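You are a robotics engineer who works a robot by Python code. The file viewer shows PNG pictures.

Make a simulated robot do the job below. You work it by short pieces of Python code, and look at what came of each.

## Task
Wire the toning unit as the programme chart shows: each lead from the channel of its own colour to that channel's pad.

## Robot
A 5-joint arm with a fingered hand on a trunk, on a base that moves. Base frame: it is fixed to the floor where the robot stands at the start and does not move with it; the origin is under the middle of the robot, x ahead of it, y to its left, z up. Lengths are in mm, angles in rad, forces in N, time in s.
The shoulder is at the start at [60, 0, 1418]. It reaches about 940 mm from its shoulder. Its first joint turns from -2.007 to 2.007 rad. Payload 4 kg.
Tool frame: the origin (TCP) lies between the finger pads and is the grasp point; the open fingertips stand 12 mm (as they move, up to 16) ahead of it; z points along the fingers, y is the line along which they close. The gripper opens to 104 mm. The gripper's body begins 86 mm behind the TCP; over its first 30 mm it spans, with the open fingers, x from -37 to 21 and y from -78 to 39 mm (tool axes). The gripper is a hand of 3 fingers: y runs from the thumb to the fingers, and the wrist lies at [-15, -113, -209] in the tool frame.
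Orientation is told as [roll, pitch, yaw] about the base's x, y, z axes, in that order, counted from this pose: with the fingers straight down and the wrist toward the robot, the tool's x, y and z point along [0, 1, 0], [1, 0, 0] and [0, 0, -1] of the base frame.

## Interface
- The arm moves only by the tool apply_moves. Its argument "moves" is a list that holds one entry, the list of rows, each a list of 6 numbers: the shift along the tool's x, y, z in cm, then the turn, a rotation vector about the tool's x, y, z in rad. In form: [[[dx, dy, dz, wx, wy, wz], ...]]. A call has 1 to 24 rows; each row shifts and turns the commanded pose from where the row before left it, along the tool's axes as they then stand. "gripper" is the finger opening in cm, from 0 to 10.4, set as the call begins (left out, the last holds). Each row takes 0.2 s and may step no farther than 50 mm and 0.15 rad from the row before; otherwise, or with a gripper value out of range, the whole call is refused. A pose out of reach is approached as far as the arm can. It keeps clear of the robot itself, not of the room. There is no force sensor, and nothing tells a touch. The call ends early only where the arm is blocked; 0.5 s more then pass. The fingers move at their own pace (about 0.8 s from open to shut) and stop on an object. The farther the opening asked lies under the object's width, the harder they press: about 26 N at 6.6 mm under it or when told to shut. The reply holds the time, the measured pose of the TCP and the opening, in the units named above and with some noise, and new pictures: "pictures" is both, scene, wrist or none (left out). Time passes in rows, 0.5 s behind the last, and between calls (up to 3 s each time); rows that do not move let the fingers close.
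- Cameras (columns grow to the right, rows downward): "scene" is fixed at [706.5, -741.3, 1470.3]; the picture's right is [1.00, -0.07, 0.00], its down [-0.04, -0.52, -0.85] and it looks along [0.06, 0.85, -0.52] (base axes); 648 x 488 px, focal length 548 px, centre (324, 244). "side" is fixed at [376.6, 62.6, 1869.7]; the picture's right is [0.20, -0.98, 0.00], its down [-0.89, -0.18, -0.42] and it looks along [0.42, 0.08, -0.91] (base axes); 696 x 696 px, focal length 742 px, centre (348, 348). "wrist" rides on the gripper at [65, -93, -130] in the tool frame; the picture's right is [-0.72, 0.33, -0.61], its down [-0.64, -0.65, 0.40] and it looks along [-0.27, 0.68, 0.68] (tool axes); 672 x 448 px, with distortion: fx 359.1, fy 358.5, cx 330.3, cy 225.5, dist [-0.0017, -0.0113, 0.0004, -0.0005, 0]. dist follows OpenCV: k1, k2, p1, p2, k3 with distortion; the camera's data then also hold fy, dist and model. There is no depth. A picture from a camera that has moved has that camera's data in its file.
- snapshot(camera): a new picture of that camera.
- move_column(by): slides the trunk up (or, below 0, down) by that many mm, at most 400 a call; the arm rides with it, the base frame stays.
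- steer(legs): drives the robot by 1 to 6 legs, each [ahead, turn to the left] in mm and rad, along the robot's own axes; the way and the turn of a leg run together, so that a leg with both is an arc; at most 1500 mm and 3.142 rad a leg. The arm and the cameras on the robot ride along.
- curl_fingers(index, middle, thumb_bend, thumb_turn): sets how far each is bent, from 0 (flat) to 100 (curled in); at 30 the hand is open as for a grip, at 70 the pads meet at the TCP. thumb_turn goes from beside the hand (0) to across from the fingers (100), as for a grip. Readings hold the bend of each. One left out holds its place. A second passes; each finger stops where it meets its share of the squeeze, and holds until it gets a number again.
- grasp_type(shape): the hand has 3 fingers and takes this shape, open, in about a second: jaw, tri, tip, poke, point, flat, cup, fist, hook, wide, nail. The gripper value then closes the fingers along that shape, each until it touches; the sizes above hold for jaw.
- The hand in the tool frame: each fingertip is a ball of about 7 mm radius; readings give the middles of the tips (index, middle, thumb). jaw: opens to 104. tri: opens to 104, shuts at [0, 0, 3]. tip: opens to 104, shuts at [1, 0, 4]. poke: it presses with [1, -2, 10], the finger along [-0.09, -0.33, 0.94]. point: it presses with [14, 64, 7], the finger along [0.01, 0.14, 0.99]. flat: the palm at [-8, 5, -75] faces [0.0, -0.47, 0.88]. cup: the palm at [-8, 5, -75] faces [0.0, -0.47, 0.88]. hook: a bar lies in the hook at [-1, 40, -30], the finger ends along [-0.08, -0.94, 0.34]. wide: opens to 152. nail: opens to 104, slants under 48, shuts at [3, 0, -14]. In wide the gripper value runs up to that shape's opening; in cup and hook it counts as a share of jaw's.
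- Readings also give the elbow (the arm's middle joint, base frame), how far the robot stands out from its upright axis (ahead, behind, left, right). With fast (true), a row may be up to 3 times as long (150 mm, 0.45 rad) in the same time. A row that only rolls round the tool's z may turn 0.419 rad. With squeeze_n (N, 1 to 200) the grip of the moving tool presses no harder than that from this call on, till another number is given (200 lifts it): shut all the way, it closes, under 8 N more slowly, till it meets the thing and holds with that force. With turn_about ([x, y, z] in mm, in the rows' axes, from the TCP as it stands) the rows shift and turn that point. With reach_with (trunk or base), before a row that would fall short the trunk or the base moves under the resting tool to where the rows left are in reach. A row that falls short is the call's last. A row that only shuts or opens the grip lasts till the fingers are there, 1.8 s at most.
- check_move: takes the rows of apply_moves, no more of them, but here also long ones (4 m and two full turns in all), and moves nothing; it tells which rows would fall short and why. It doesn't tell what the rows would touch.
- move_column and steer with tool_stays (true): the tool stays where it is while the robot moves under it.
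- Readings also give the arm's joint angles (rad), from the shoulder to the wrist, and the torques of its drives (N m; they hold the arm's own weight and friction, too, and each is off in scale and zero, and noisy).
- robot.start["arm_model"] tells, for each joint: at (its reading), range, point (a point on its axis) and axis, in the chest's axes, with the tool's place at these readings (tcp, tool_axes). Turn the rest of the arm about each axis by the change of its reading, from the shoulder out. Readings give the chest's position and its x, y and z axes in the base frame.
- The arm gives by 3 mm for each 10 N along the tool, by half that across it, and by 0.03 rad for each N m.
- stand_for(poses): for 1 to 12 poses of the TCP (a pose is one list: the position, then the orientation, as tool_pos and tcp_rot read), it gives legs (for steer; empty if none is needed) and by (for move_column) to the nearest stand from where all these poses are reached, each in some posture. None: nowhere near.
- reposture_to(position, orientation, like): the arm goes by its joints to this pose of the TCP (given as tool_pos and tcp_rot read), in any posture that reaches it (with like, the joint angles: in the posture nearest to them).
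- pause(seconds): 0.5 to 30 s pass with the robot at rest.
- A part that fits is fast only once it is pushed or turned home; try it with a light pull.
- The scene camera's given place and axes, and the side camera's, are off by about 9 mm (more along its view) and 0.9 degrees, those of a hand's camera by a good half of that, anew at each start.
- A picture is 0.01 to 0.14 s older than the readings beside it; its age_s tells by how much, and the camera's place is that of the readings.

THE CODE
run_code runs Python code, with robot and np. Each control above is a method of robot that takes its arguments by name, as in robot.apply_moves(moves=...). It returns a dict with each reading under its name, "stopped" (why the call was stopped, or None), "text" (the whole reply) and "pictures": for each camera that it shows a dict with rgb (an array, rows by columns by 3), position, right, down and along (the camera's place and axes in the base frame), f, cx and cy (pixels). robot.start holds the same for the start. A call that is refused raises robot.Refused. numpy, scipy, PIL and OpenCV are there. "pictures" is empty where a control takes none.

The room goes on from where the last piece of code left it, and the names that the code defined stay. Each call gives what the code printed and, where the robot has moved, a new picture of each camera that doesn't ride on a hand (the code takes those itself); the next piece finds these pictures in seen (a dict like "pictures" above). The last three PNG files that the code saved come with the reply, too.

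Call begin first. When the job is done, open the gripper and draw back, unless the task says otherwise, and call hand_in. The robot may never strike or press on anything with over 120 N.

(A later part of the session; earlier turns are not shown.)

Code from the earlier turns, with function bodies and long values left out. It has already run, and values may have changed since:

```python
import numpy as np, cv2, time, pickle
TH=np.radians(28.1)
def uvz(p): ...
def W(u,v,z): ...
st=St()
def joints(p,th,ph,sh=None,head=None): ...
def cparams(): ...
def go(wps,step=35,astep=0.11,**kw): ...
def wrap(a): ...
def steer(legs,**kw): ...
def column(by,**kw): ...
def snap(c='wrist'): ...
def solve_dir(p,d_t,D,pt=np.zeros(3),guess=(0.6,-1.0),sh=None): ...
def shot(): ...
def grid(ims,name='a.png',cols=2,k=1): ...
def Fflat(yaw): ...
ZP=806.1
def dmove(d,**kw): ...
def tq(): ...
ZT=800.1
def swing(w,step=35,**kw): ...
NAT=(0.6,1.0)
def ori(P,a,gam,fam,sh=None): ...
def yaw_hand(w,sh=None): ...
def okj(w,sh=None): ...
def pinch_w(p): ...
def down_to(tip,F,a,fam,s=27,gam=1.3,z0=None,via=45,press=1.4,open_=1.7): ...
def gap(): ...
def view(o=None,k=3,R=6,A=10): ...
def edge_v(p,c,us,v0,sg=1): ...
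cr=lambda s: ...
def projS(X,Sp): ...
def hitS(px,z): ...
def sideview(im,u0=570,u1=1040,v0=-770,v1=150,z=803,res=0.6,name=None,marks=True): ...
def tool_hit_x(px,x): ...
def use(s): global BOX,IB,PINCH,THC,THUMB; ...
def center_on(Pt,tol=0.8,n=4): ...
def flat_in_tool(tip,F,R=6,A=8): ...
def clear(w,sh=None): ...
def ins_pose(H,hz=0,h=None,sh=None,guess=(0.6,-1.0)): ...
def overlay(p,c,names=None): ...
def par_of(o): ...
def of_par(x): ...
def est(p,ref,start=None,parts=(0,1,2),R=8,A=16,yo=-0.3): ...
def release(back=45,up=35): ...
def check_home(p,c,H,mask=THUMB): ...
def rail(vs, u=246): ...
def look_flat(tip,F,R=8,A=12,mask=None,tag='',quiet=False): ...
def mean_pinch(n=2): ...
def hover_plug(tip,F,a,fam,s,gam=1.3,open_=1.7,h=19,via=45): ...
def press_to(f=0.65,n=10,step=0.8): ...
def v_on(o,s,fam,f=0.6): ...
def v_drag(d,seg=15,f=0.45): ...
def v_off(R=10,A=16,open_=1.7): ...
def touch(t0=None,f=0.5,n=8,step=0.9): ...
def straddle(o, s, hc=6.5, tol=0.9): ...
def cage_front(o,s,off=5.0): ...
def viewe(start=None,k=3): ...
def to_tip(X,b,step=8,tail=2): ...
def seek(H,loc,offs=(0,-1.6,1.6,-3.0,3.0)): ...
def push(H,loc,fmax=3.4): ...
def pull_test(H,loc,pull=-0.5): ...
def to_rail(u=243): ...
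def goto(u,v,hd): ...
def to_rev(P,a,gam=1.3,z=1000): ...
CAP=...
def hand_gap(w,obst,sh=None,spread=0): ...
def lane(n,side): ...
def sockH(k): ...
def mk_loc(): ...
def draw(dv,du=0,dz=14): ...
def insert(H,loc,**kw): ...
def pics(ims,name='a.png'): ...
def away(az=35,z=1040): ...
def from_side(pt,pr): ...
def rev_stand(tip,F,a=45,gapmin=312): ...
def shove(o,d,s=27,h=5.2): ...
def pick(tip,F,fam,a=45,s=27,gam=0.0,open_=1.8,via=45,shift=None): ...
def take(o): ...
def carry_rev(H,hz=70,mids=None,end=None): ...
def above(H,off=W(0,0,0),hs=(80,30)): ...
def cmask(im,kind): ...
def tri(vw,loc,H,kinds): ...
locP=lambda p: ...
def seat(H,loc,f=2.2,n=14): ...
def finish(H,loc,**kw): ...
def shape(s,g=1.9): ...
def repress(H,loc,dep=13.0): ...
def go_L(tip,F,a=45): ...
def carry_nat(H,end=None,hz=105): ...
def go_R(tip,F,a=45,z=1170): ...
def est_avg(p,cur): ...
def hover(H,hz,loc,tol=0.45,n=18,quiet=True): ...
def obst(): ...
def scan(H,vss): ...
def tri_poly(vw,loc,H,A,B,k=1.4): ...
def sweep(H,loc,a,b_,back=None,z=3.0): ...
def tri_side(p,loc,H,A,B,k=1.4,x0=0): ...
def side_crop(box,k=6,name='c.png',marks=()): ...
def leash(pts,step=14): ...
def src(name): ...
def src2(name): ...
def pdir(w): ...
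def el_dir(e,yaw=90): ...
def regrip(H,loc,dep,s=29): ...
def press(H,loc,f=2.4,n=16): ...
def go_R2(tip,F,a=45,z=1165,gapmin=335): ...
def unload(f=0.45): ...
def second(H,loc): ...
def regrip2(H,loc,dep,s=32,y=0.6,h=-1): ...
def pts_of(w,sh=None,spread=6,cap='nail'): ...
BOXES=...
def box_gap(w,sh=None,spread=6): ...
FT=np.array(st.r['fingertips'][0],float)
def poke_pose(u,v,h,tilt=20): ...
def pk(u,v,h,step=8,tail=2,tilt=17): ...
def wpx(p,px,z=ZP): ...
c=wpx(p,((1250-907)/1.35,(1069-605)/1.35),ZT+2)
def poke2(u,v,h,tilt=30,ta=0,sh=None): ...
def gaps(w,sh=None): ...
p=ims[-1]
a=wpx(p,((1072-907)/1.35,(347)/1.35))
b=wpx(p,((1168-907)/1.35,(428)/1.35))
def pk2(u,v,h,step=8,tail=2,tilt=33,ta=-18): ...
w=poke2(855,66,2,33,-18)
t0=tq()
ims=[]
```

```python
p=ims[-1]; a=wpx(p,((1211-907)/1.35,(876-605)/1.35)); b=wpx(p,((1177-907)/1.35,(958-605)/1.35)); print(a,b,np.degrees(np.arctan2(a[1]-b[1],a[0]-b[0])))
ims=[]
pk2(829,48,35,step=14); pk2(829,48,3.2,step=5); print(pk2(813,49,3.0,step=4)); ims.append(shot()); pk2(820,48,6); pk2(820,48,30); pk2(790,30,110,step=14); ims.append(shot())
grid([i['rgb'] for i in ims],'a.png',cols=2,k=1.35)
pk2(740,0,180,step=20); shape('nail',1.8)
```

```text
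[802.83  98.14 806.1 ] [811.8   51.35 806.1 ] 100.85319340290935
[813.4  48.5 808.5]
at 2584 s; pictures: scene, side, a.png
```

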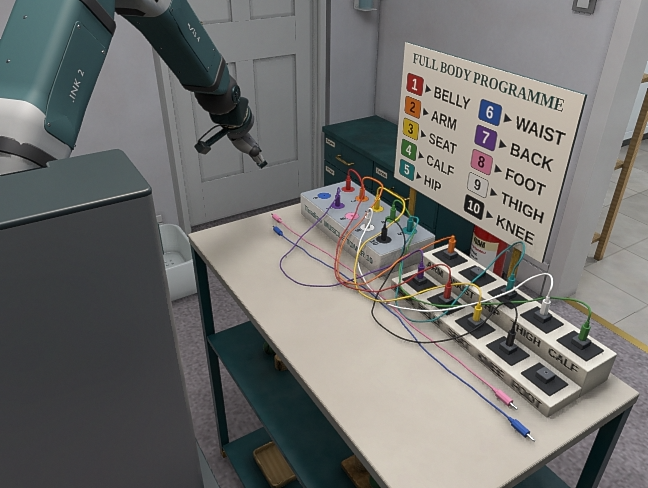

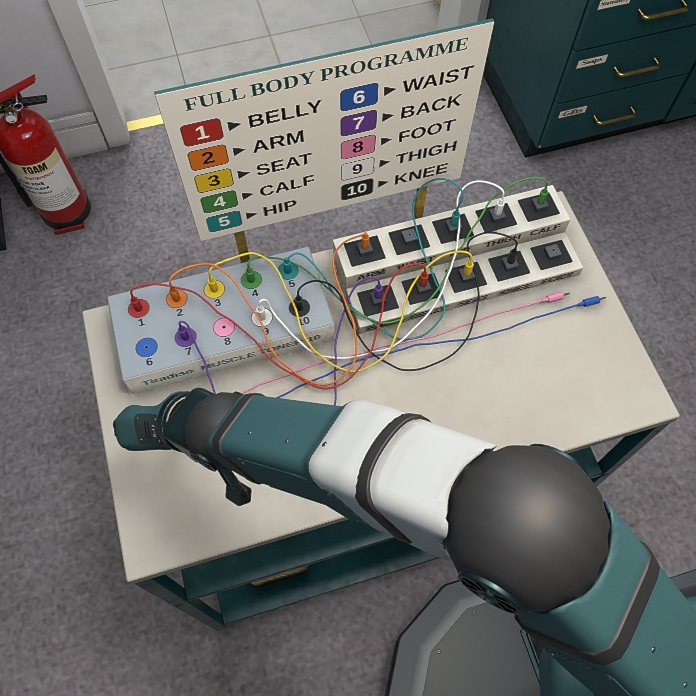

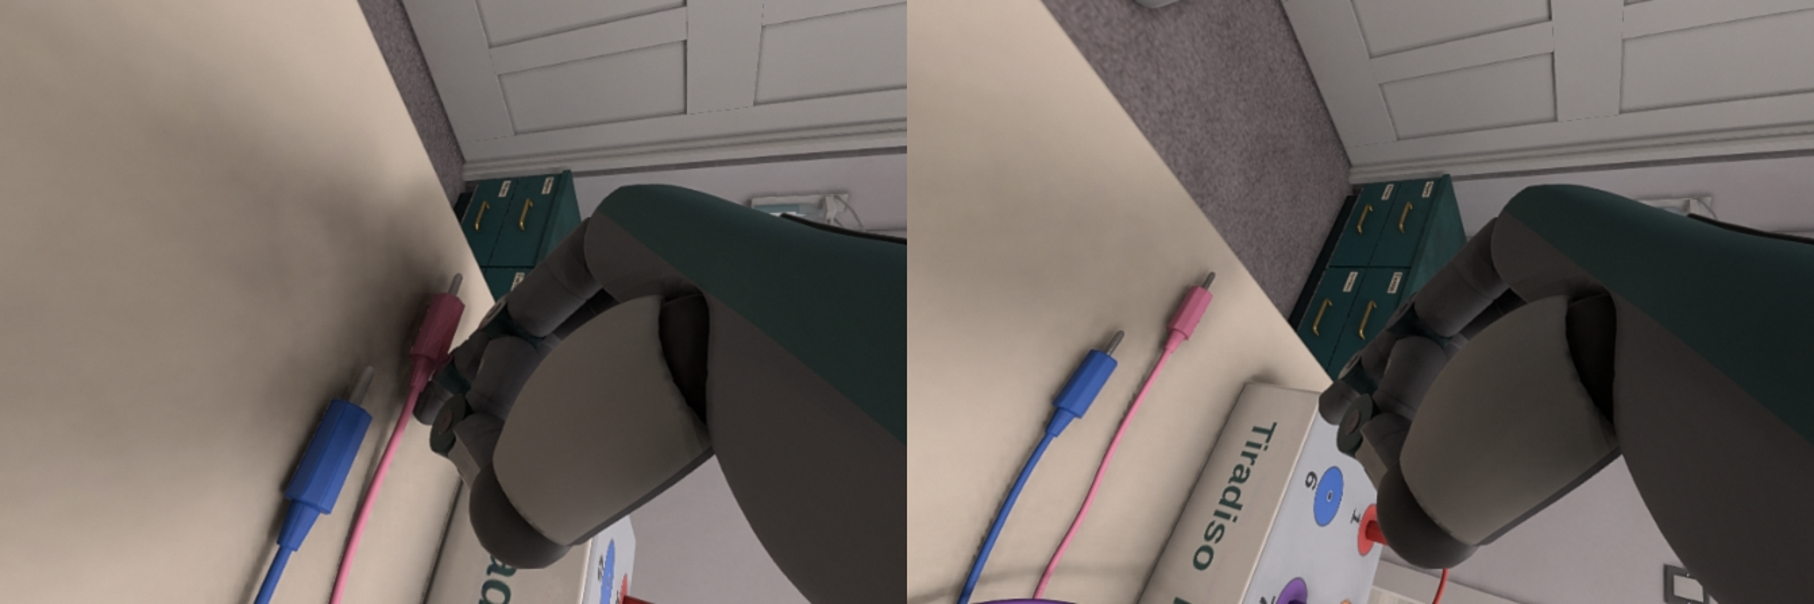

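```python
p=ims[-1]; a=wpx(p,((1212-907)/1.35,(273)/1.35)); b=wpx(p,((1172-907)/1.35,(350)/1.35)); print('pink',a,b,np.degrees(np.arctan2(a[1]-b[1],a[0]-b[0]))); PINKL=(a,b)
tip=W(778.4,43,ZP); F=Fflat(np.radians(89))
go_L(tip,Fflat(np.radians(88)))
w=ori(tip-29*F[:,0]+[0,0,1],45,1.3,NAT); print(box_gap(w),joints(*w)['D'])
ok=(not st.bad) and pick(tip,F,NAT,s=28.5); print(ok); pics(st.ims,'a.png')
```

```text
pink [804.17  98.45 806.1 ] [807.83  51.06 806.1 ] 94.42402833494552
vs -497
base [ 245.33 -556.44 1170.  ] head 93.2 []
True
(36.9, 'unit', 6, array([818.,  -6., 827.])) 599.4665891327206
skew 1.0 ok True
seen [778.3  43.8] yaw 88.5 s 29.2 h 19.1 y 9.9 a 45.1 dy -0.1 n 100 med 0.19 sc 0.76
touch 4.2/0.15 3.8/0.35 3.3/0.46 3.1/0.78
down [784.9  44.4] yaw 76.4 s 29.3 h 2.7 y -1.0 a 45.0 dy 11.9 n 127 med 0.47 sc 0.83
  gap 23.9 s 28.8 h 1.0 y -1.1 a 37.5 dy 4.7 n 119 med 0.34 sc 0.89 [3.2, 10.3, -13.0] [1.7, -13.6, -14.7]
  gap 20.1 s 29.2 h 0.3 y -1.1 a 36.2 dy 1.0 n 124 med 0.40 sc 0.94 [3.5, 8.8, -13.9] [3.4, -11.3, -14.5]
True
at 2610 s; pictures: scene, side, a.png
```

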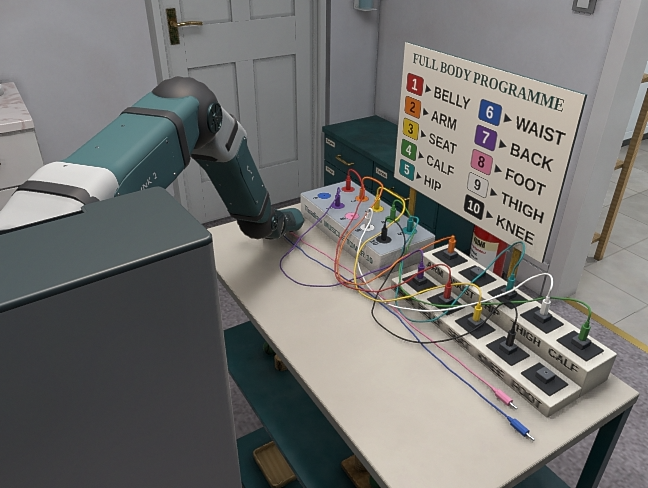

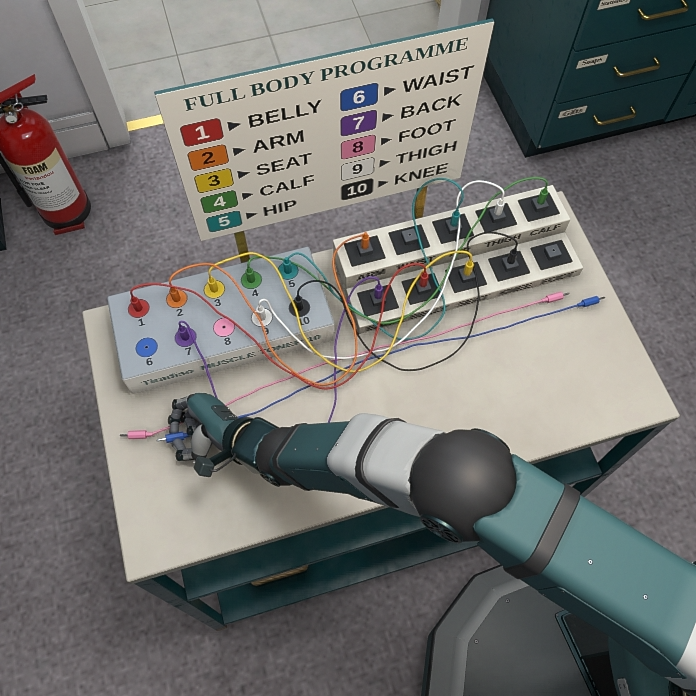

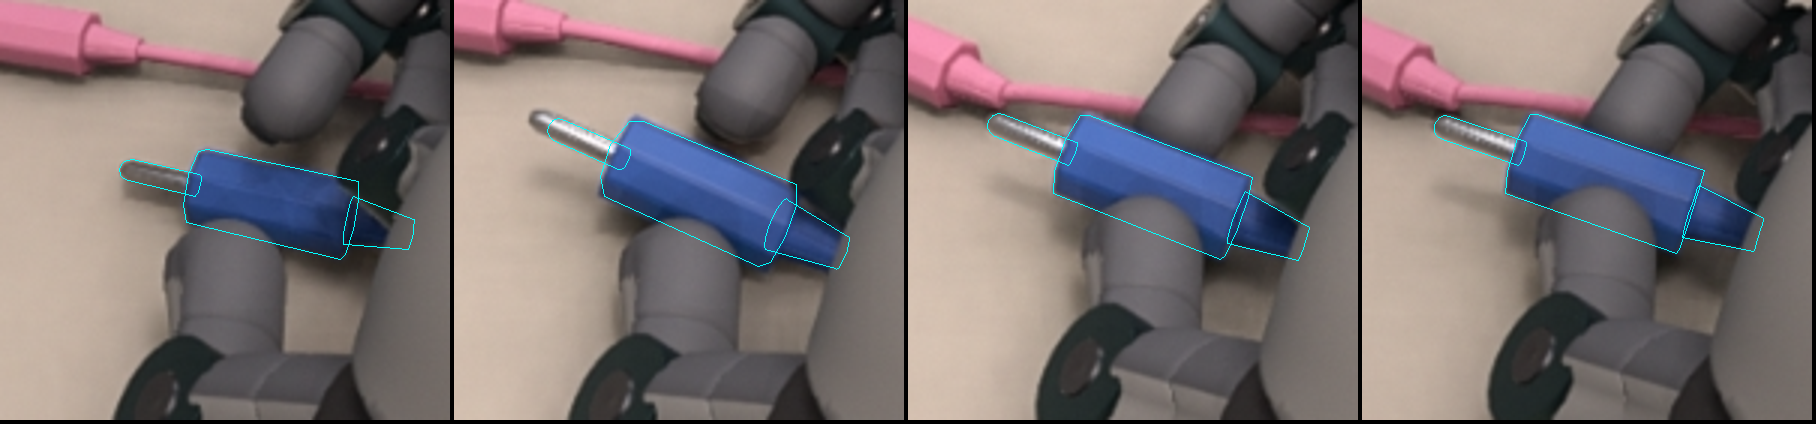

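```python
st.ims=[]
_,th,ph,_=cparams()
go([(st.cp+W(-10,10,35),th,ph),(st.cp+W(-70,60,100),th-0.05,ph+0.03)],step=10,tail=1)
o=viewe(); print(uvz(st.cp),pdir((st.cp,)+tuple(cparams()[1:3])))
steer([[0,wrap(TH+np.pi/2-st.head)]]); steer([[100,0]]); steer([[100,0]])
o=viewe()
im=snap('side'); sideview(im,u0=540,u1=1040,v0=-790,v1=160,res=0.6,name='a.png')
pics(st.ims,'b.png')
```

```text
gap 20.1 s 29.2 h 0.3 y -1.1 a 36.5 dy 1.4 n 124 med 0.26 sc 0.96 [3.5, 8.8, -13.9] [3.4, -11.3, -14.5]
[708.7   85.52 905.51] [-0.05  0.98  0.2 ]
base [ 246.27 -556.38 1160.5 ] head 90.0 []
base [ 246.49 -454.69 1160.1 ] head 89.9 []
base [ 247.61 -355.99 1161.2 ] head 89.8 []
  gap 20.1 s 29.2 h 0.3 y -1.2 a 36.2 dy 1.2 n 124 med 0.29 sc 0.96 [3.5, 8.8, -13.9] [3.4, -11.3, -14.5]
at 2617 s; pictures: scene, side, a.png, b.png
```

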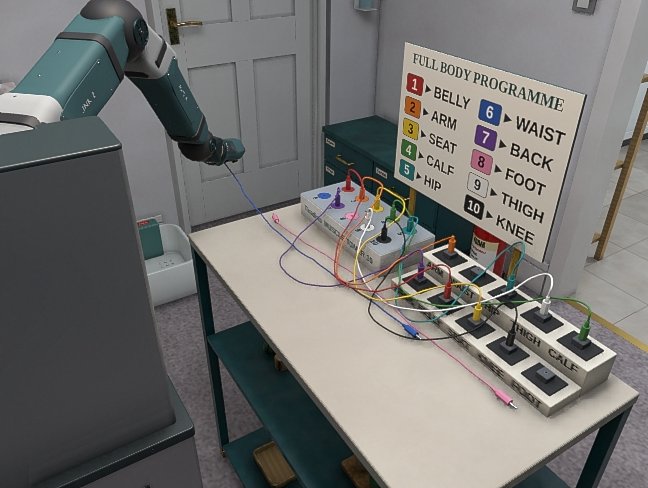

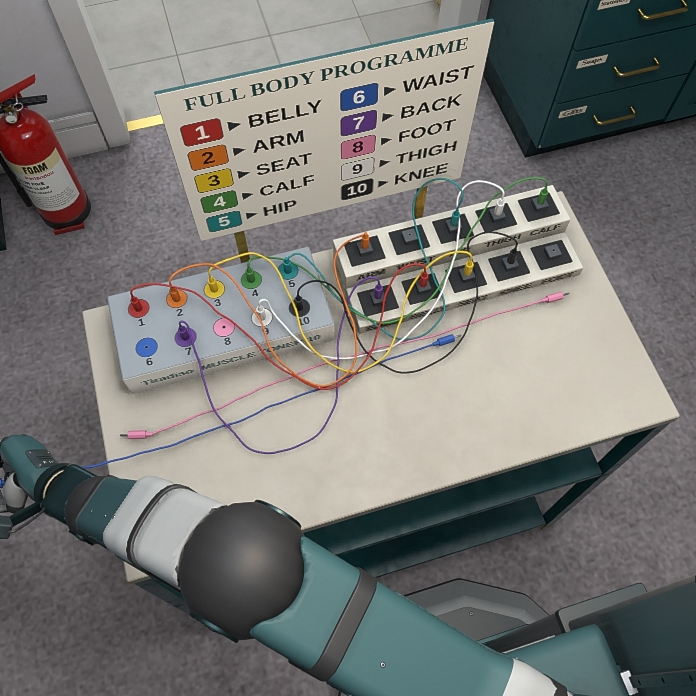

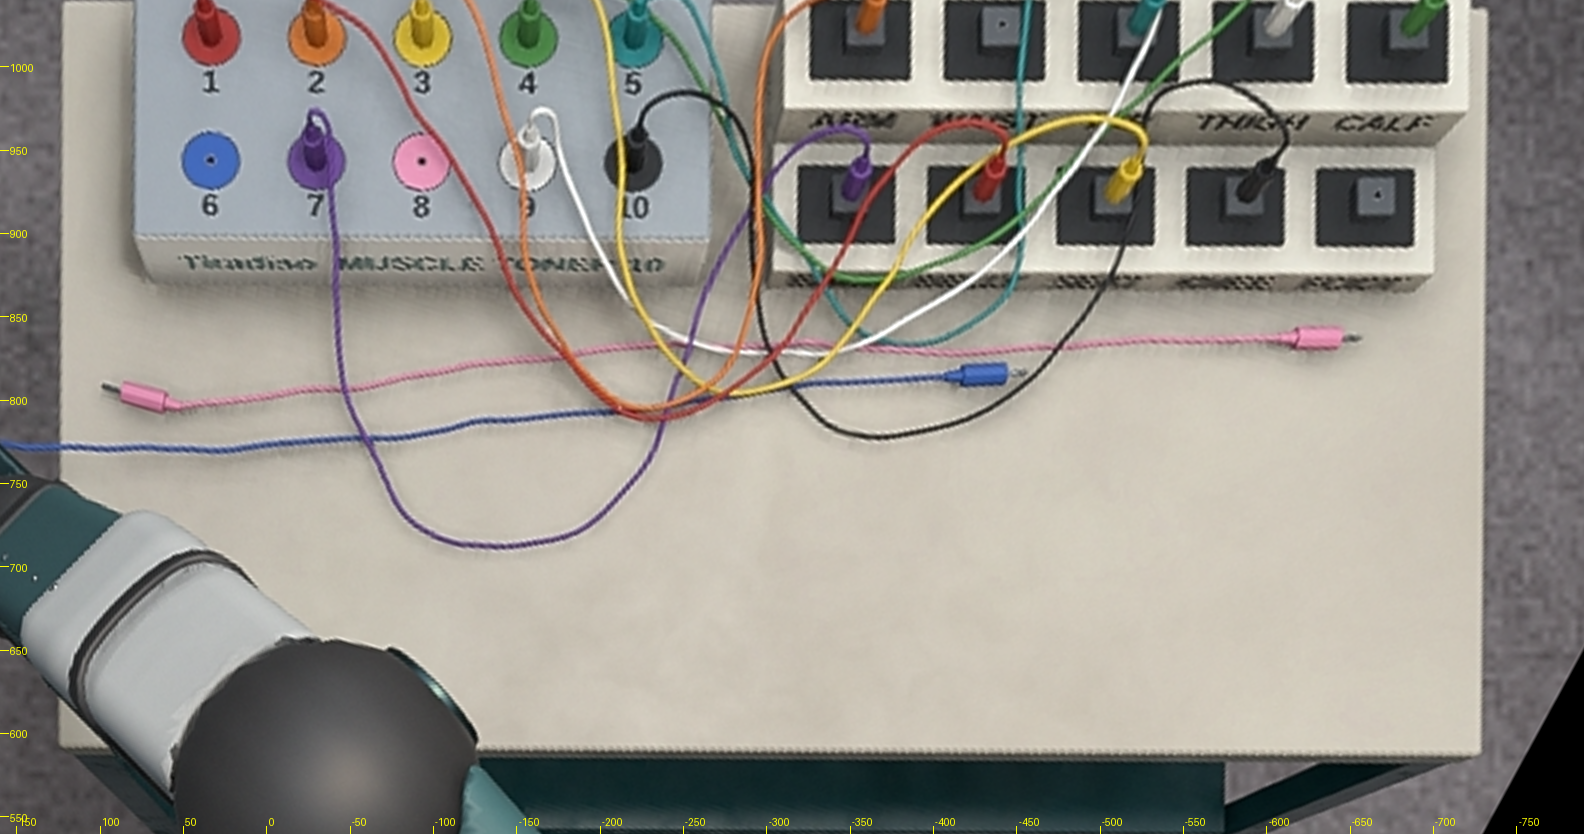

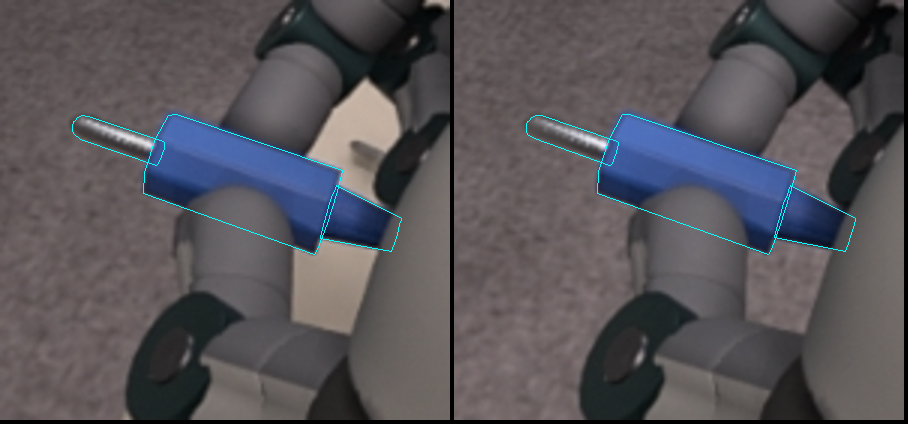

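```python
st.ims=[]; ims=[]
_,th,ph,_=cparams(); t0=tq()
go([(st.cp+W(-75,65,0),th,ph)],step=8,tail=1); ims.append(snap('side')['rgb'][250:520,90:520])
steer([[60,0]]); ims.append(snap('side')['rgb'][250:520,90:520]); print((tq()-t0).round(1))
steer([[60,0]]); ims.append(snap('side')['rgb'][250:520,90:520]); print((tq()-t0).round(1))
o=viewe(); print(uvz(st.cp))
grid(ims,'a.png',cols=2,k=2.1)
```

```text
base [ 246.78 -295.35 1160.7 ] head 89.8 []
[-0.1 -0.5  0.1  0.  -0.1]
base [ 247.19 -236.4  1160.7 ] head 89.9 []
[-0.1 -0.1  0.1  0.  -0. ]
  gap 21.1 s 28.6 h 0.7 y -1.2 a 35.8 dy -0.1 n 121 med 0.38 sc 0.92 [2.7, 9.4, -13.2] [2.3, -11.7, -14.9]
[667.9  441.33 904.5 ]
at 2623 s; pictures: scene, side, a.png
```

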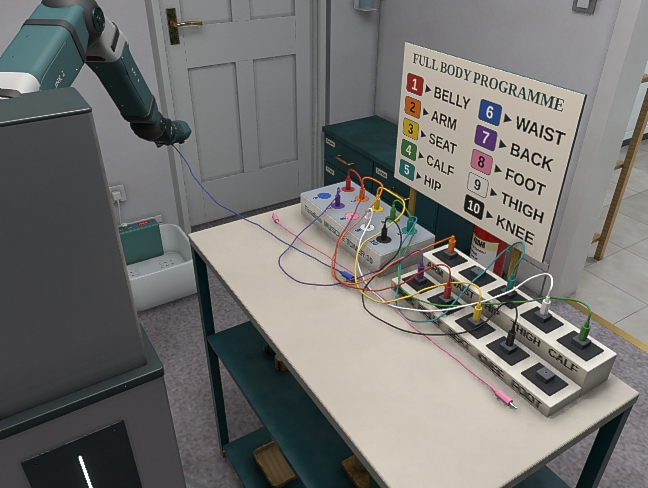

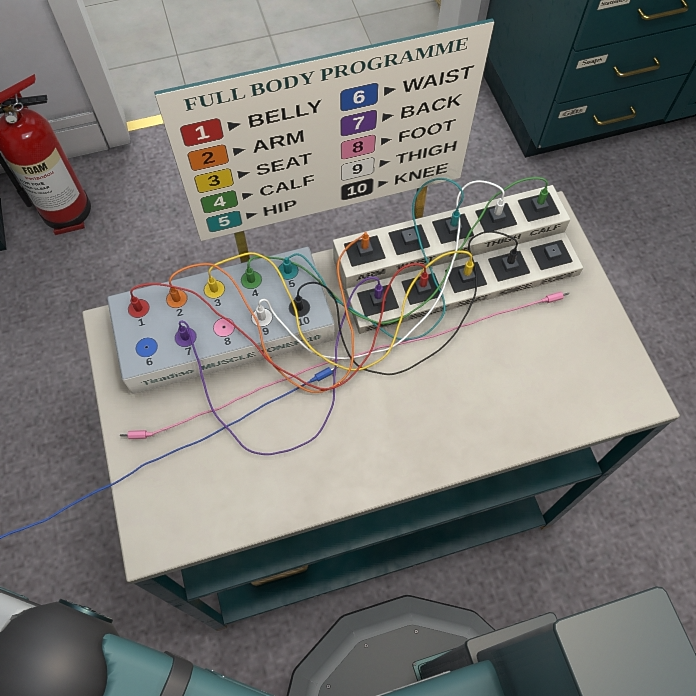

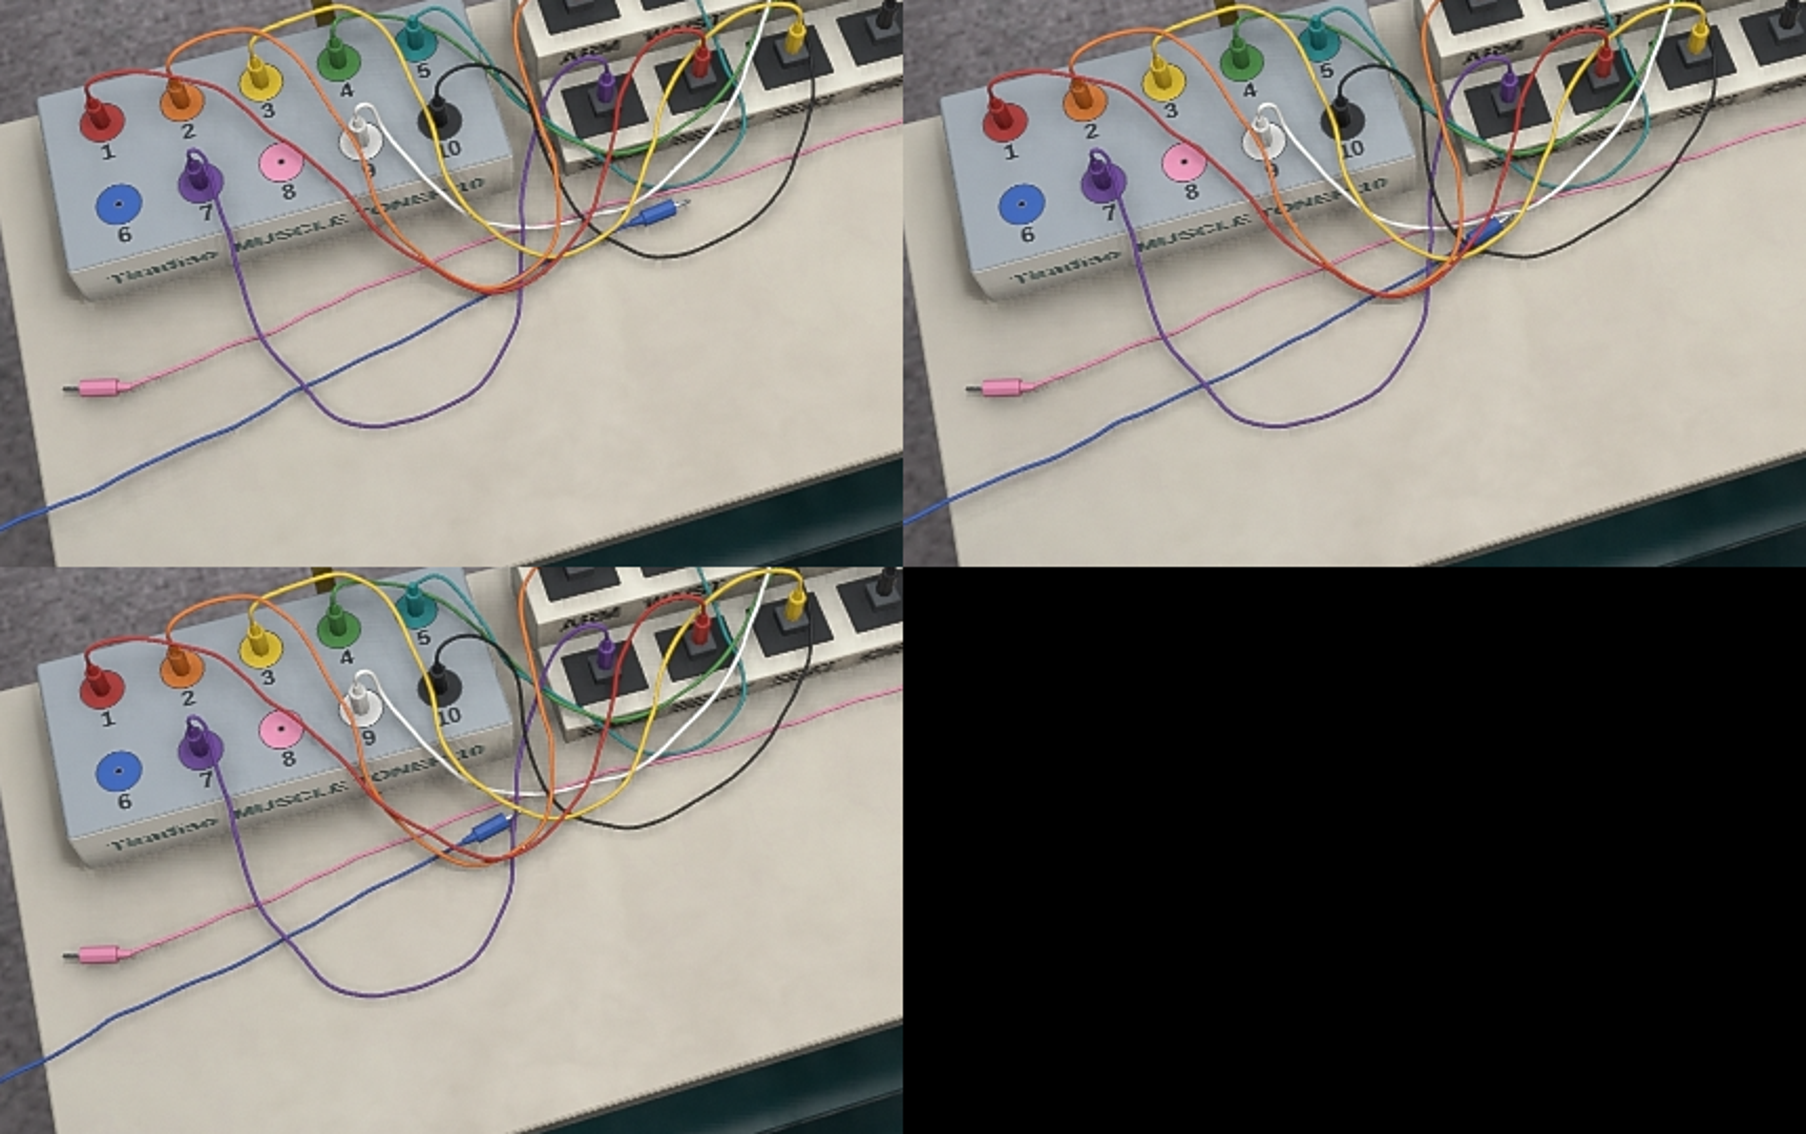

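```python
st.ims=[]; ims=[]
steer([[100,0]]); ims.append(snap('side')['rgb'][250:520,90:520])
ok=leash([((675,555,1030),el_dir(32,92))],step=10); print(ok); ims.append(snap('side')['rgb'][250:520,90:520])
column(110); ims.append(snap('side')['rgb'][250:520,90:520])
o=viewe(); print(uvz(st.cp),uvz(st.sh))
grid(ims,'a.png',cols=2,k=2.1)
```

```text
base [ 246.34 -134.59 1161.1 ] head 89.9 []
True
  gap 20.7 s 28.8 h 0.6 y -1.2 a 34.6 dy 0.2 n 122 med 0.37 sc 0.97 [2.7, 9.4, -13.2] [1.7, -11.3, -14.9]
[ 674.68  565.7  1133.5 ] [ 246.13  -75.66 1271.09]
at 2629 s; pictures: scene, side, a.png
```

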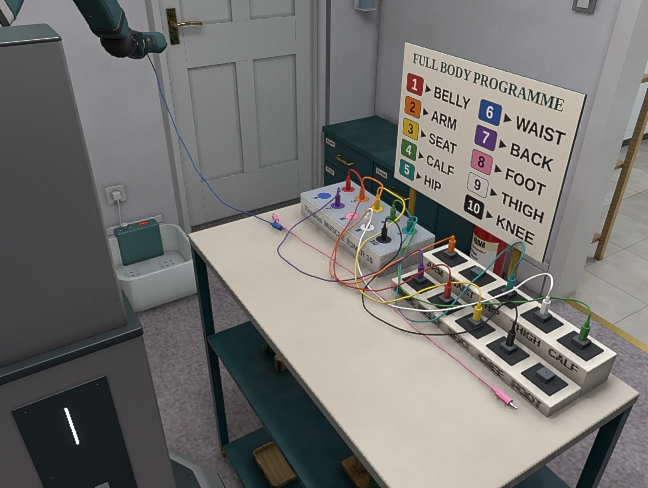

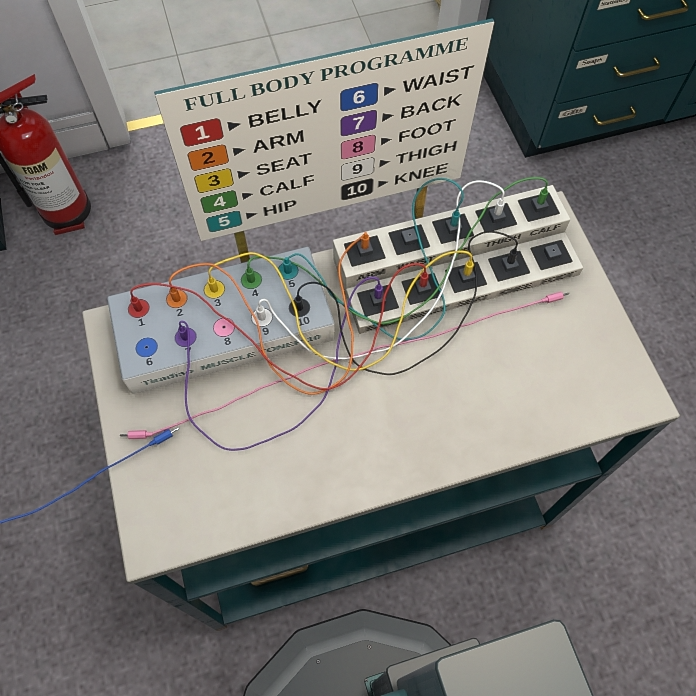

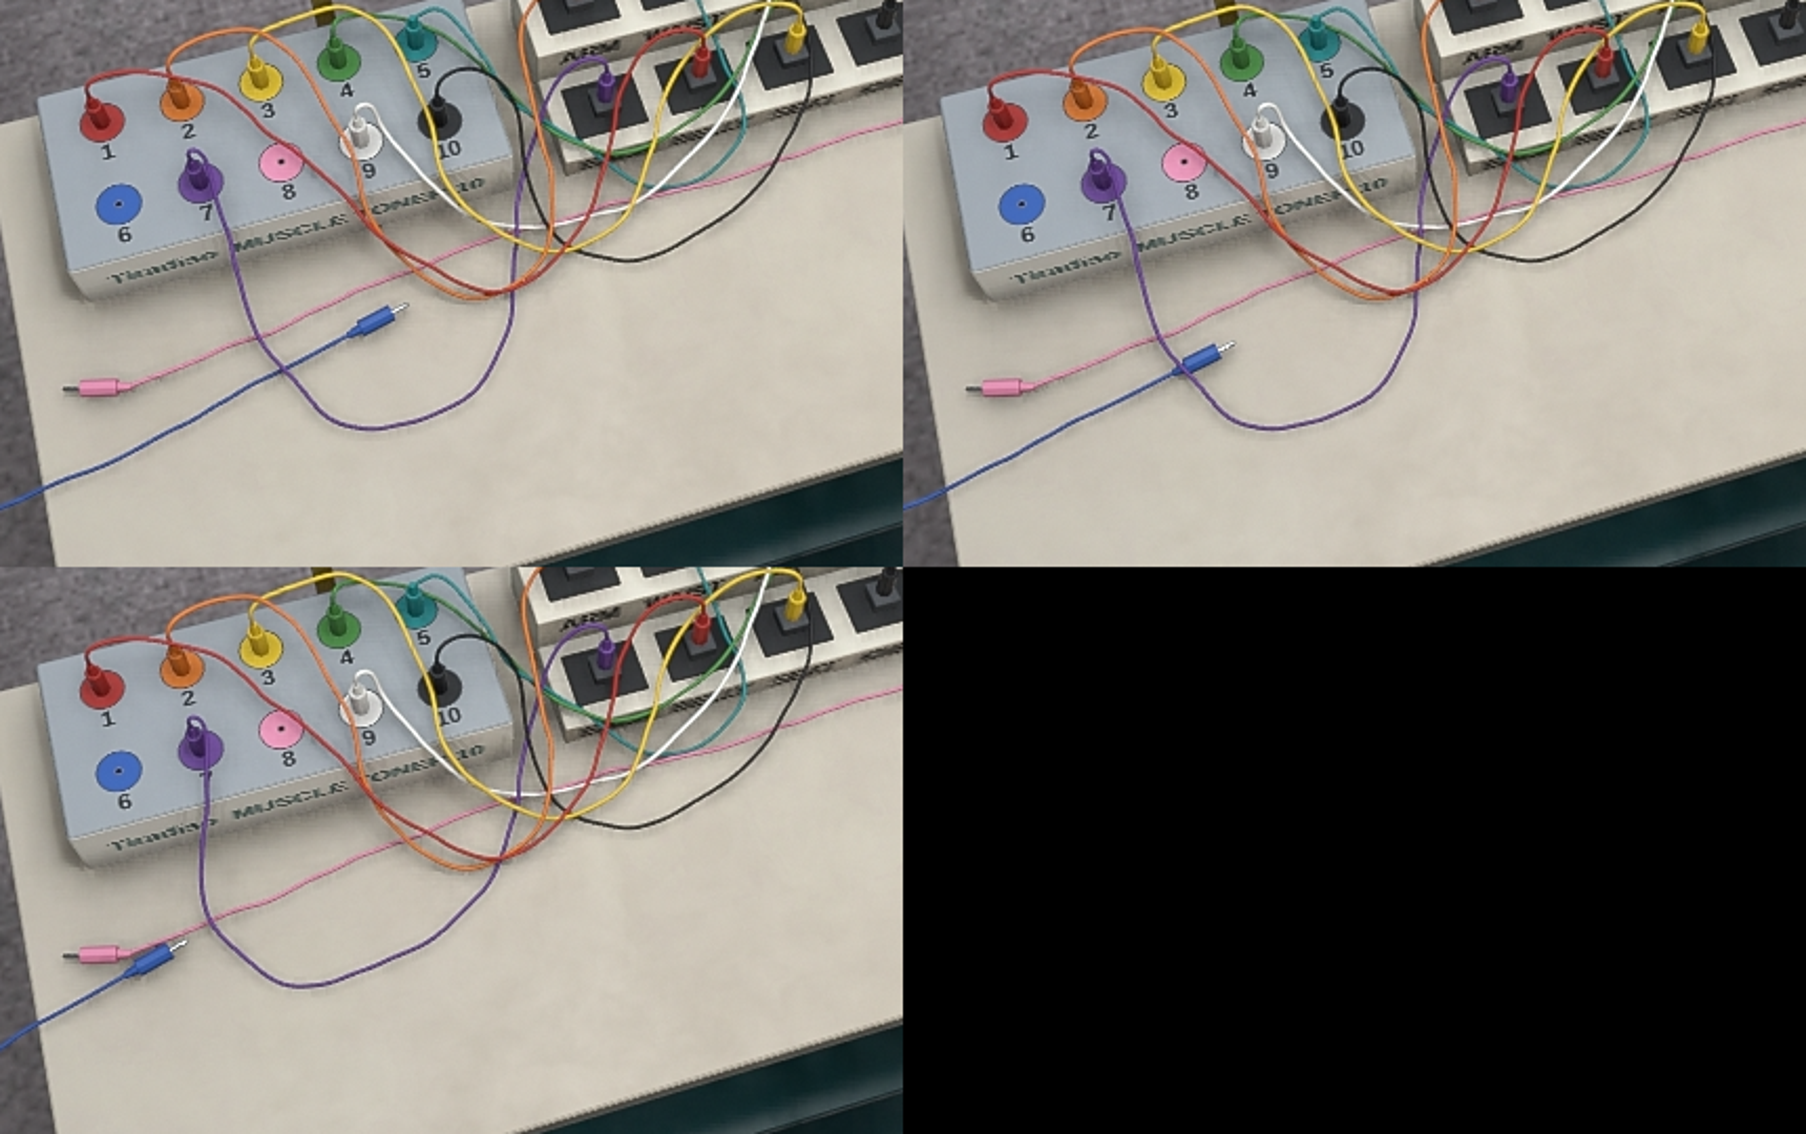

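```python
st.ims=[]
steer([[-120,0]]); column(100); steer([[-130,0]]); column(100)
ok=leash([((740,180,1430),el_dir(58,85)),((770,80,1500),el_dir(70,75)),((745,30,1585),el_dir(72,68))],step=11)
print(ok,np.degrees(cparams()[1:3]),st.r['elbow'],uvz(st.sh))
if ok:
    dmove(W(-45,-40,0),step=6); robot.pause(seconds=3.0)
o=viewe()
```

```text
base [ 246.12 -254.53 1271.1 ] head 89.9 []
base [ 247.36 -380.23 1370.6 ] head 89.8 []
True [-12.67 100.95] [445.0, -34.2, 1772.1] [ 246.76 -321.82 1471.79]
  gap 19.9 s 29.8 h -0.3 y -1.3 a 33.6 dy 4.7 n 126 med 0.19 sc 0.93 [2.5, 8.6, -13.3] [4.5, -11.3, -15.5]
at 2651 s; pictures: scene, side
```

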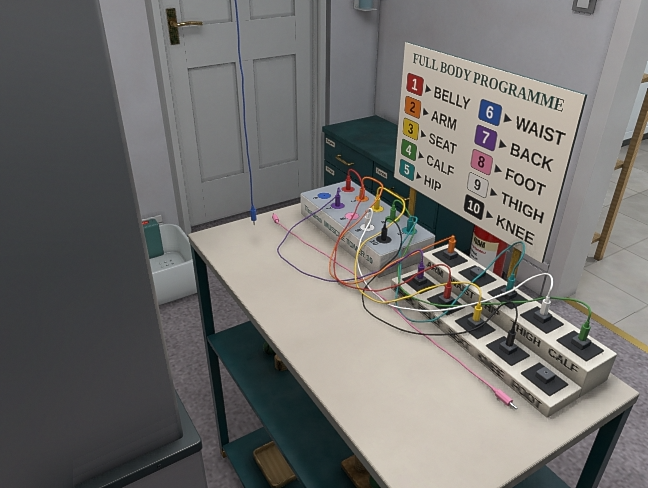

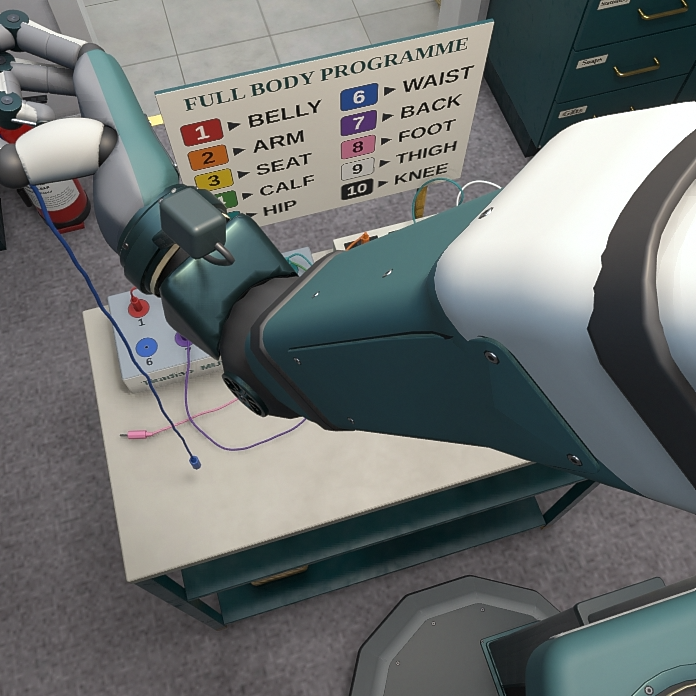

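```python
st.ims=[]
dmove(W(-15,0,0),step=5)
steer([[-270,0]]); steer([[-265,0]]); robot.pause(seconds=4.0)
ims=[snap('side')['rgb'][250:480,400:680]]; print(uvz(st.cp),uvz(st.sh))
column(-40)
dmove(W(5,25,-22),step=6,tail=2); ims.append(snap('side')['rgb'][250:480,400:680])
dmove(W(8,40,-22),step=6,tail=2); ims.append(snap('side')['rgb'][250:480,400:680])
column(-40); steer([[85,0]]); ims.append(snap('side')['rgb'][250:480,400:680])
grid(ims,'a.png',k=2.2); print(uvz(st.cp))
```

```text
base [ 244.83 -650.15 1470.8 ] head 89.9 []
base [ 245.55 -922.27 1470.3 ] head 90.1 []
[ 686.69 -537.04 1589.1 ] [ 245.41 -862.26 1470.37]
base [ 244.94 -839.75 1392.  ] head 90.0 []
[ 700.36 -387.67 1462.8 ]
at 2671 s; pictures: scene, side, a.png
```

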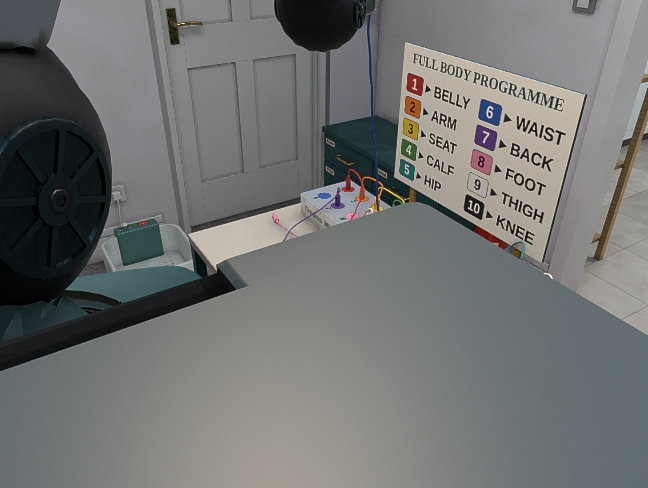

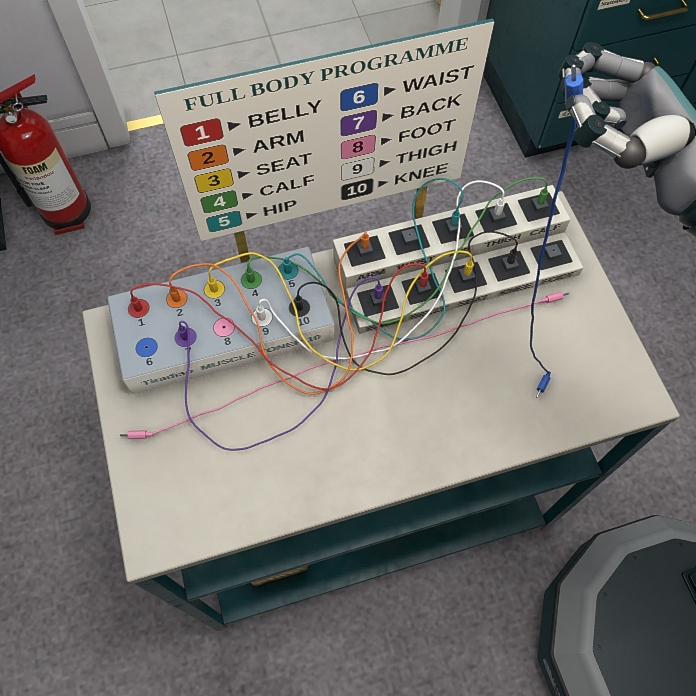

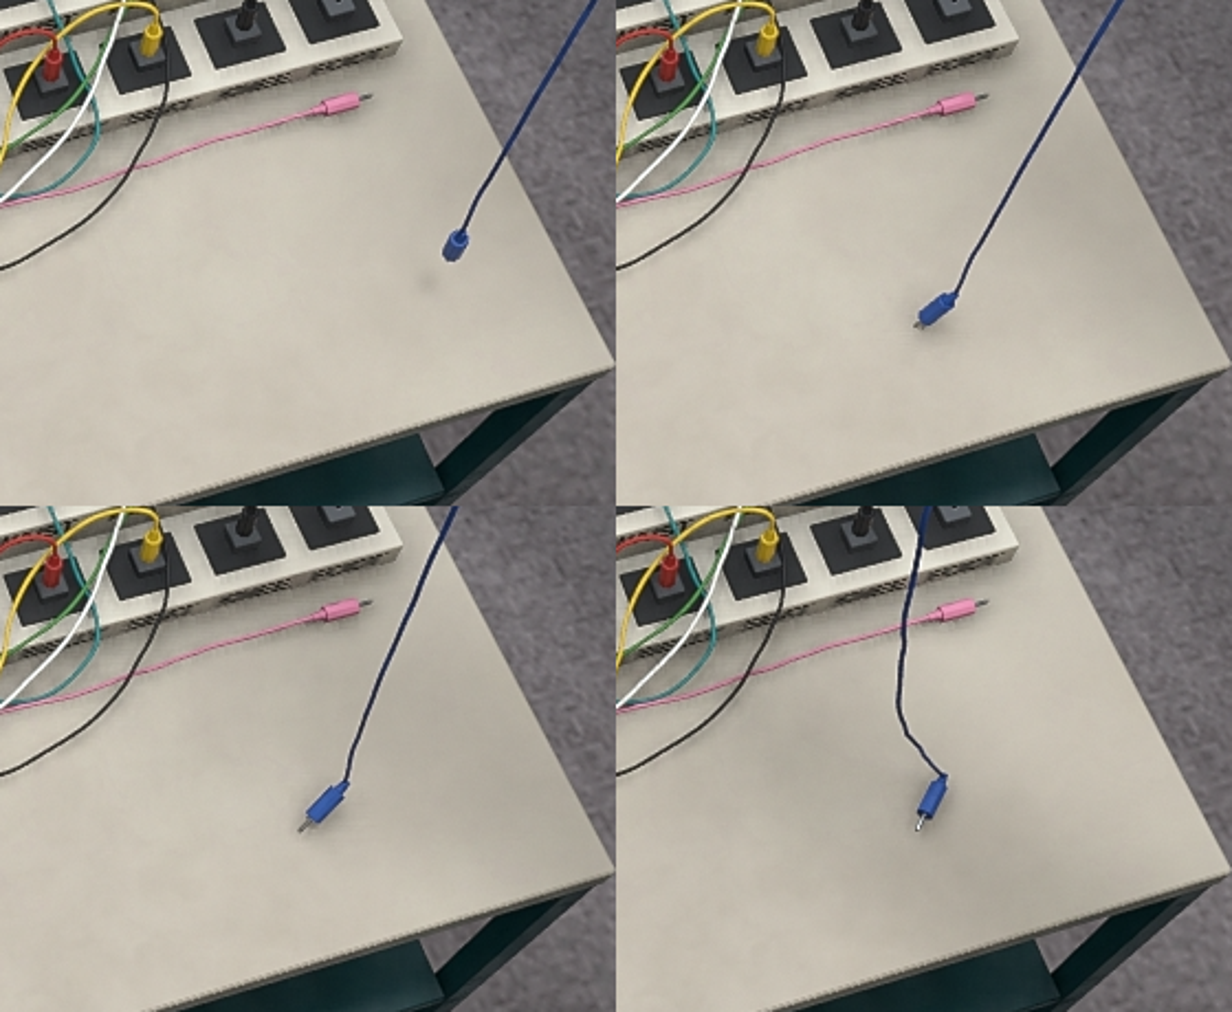

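```python
ims=[]
for d in (W(0,0,25),W(0,20,15),W(5,35,-5),W(8,40,-25)):
    dmove(d,step=5,tail=3); ims.append(snap('side')['rgb'][250:480,400:680])
grid(ims,'a.png',k=2.2); print(uvz(st.cp))
```

```text
[ 713.36 -292.67 1472.8 ]
at 2681 s; pictures: scene, side, a.png
```

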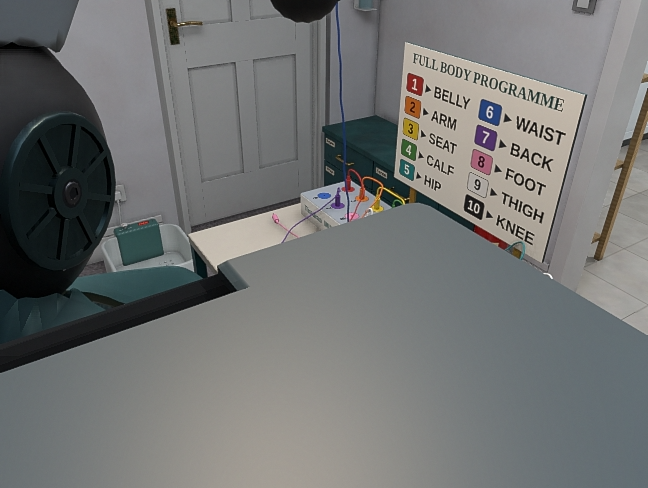

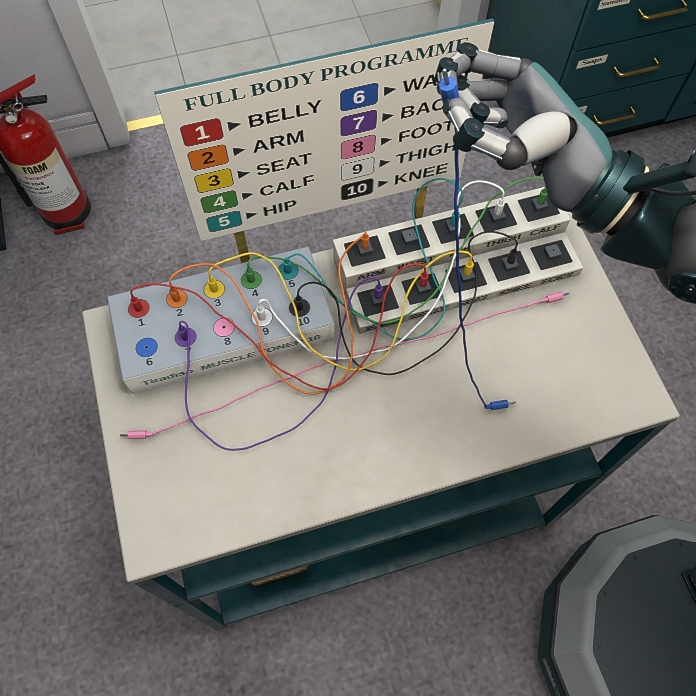

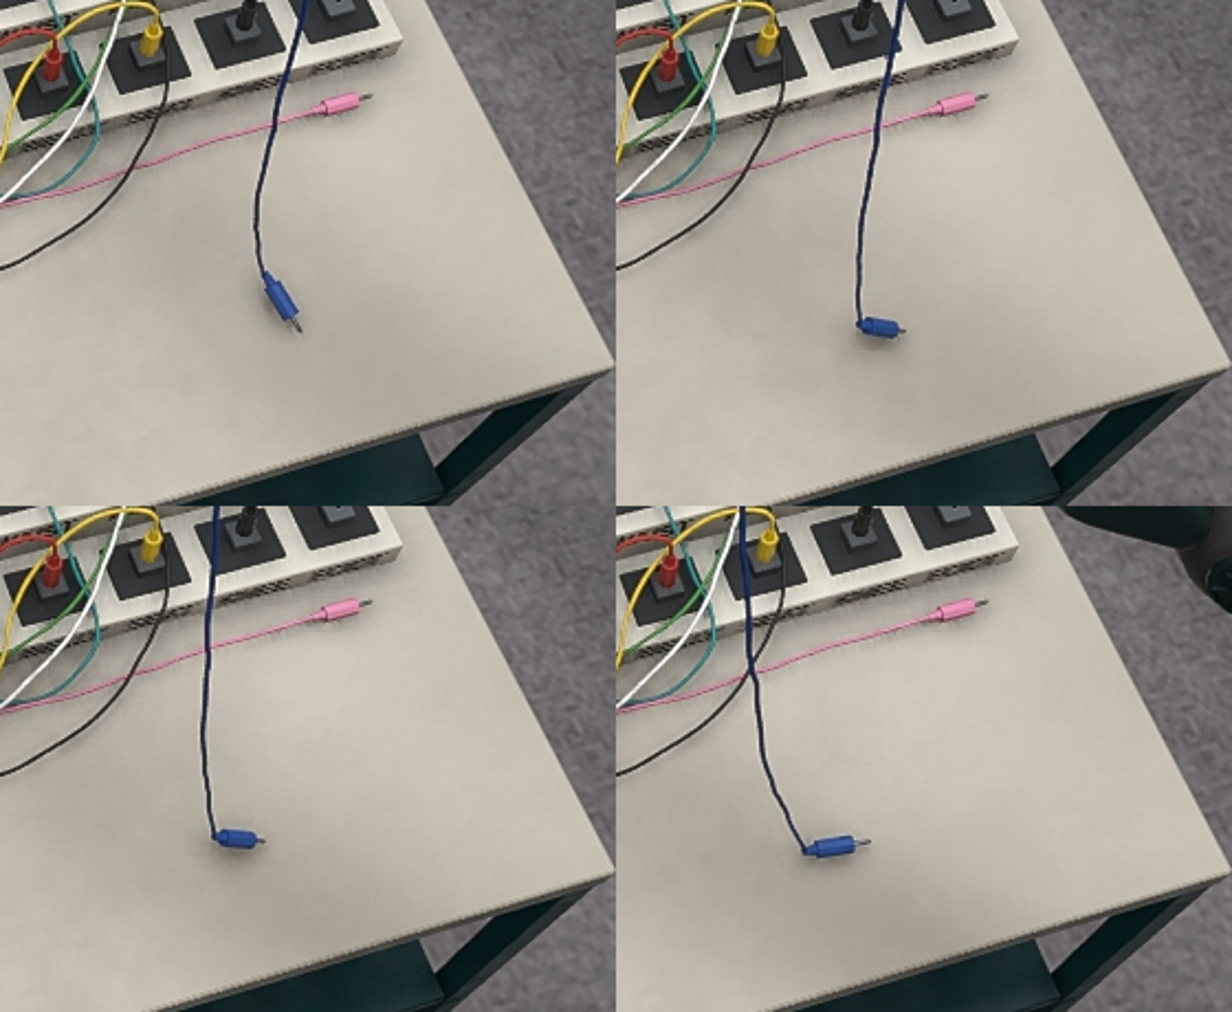

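```python
st.ims=[]; H=sockH(6); locU=mk_loc()
for i in range(4):
    column(-45); steer([[55,0]])
print(uvz(st.cp),uvz(st.sh))
ok=leash([((765,-110,1230),el_dir(55,72))],step=10)
column(-52); steer([[100,0]])
ok=leash([((775,-130,1110),el_dir(35,65))],step=10)
o=viewe(); print(uvz(st.cp),uvz(st.sh))
scan(H,(-420,-360,-300,-240,-180))
im=snap('side'); sideview(im,u0=540,u1=1040,v0=-790,v1=160,res=0.6,name='a.png')
w=ins_pose(H,-14,sh=W(245,-300,1160)); print(clear(w,W(245,-300,1160)))
```

```text
base [ 244.65 -781.9  1349.8 ] head 89.9 []
base [ 245.32 -728.64 1305.1 ] head 90.1 []
base [ 244.53 -673.01 1262.4 ] head 90.1 []
base [ 244.75 -616.33 1220.8 ] head 90.1 []
[ 713.03  -71.58 1293.  ] [ 244.7  -556.33 1220.78]
base [ 244.08 -516.32 1167.9 ] head 90.1 []
  gap 21.0 s 29.5 h -0.4 y -1.3 a 34.8 dy 0.9 n 127 med 0.21 sc 0.95 [3.5, 9.3, -13.0] [4.0, -11.7, -14.8]
[ 780.21 -118.78 1102.36] [ 243.83 -456.5  1167.89]
-420 psi 35 640 (8.4, 'purpleL', 1)
-360 psi 31 609 (10.5, 'purpleL', 1)
-300 psi 27 582 (13.0, 'purpleL', 1)
-240 psi 23 559 (15.8, 'purpleL', 1)
-180 psi 19 540 (19.0, 'purpleL', 1)
umax 948 zmin body 902 cam [765. -28. 891.] wrist [ 740.  -43. 1004.]
at 2702 s; pictures: scene, side, a.png
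```

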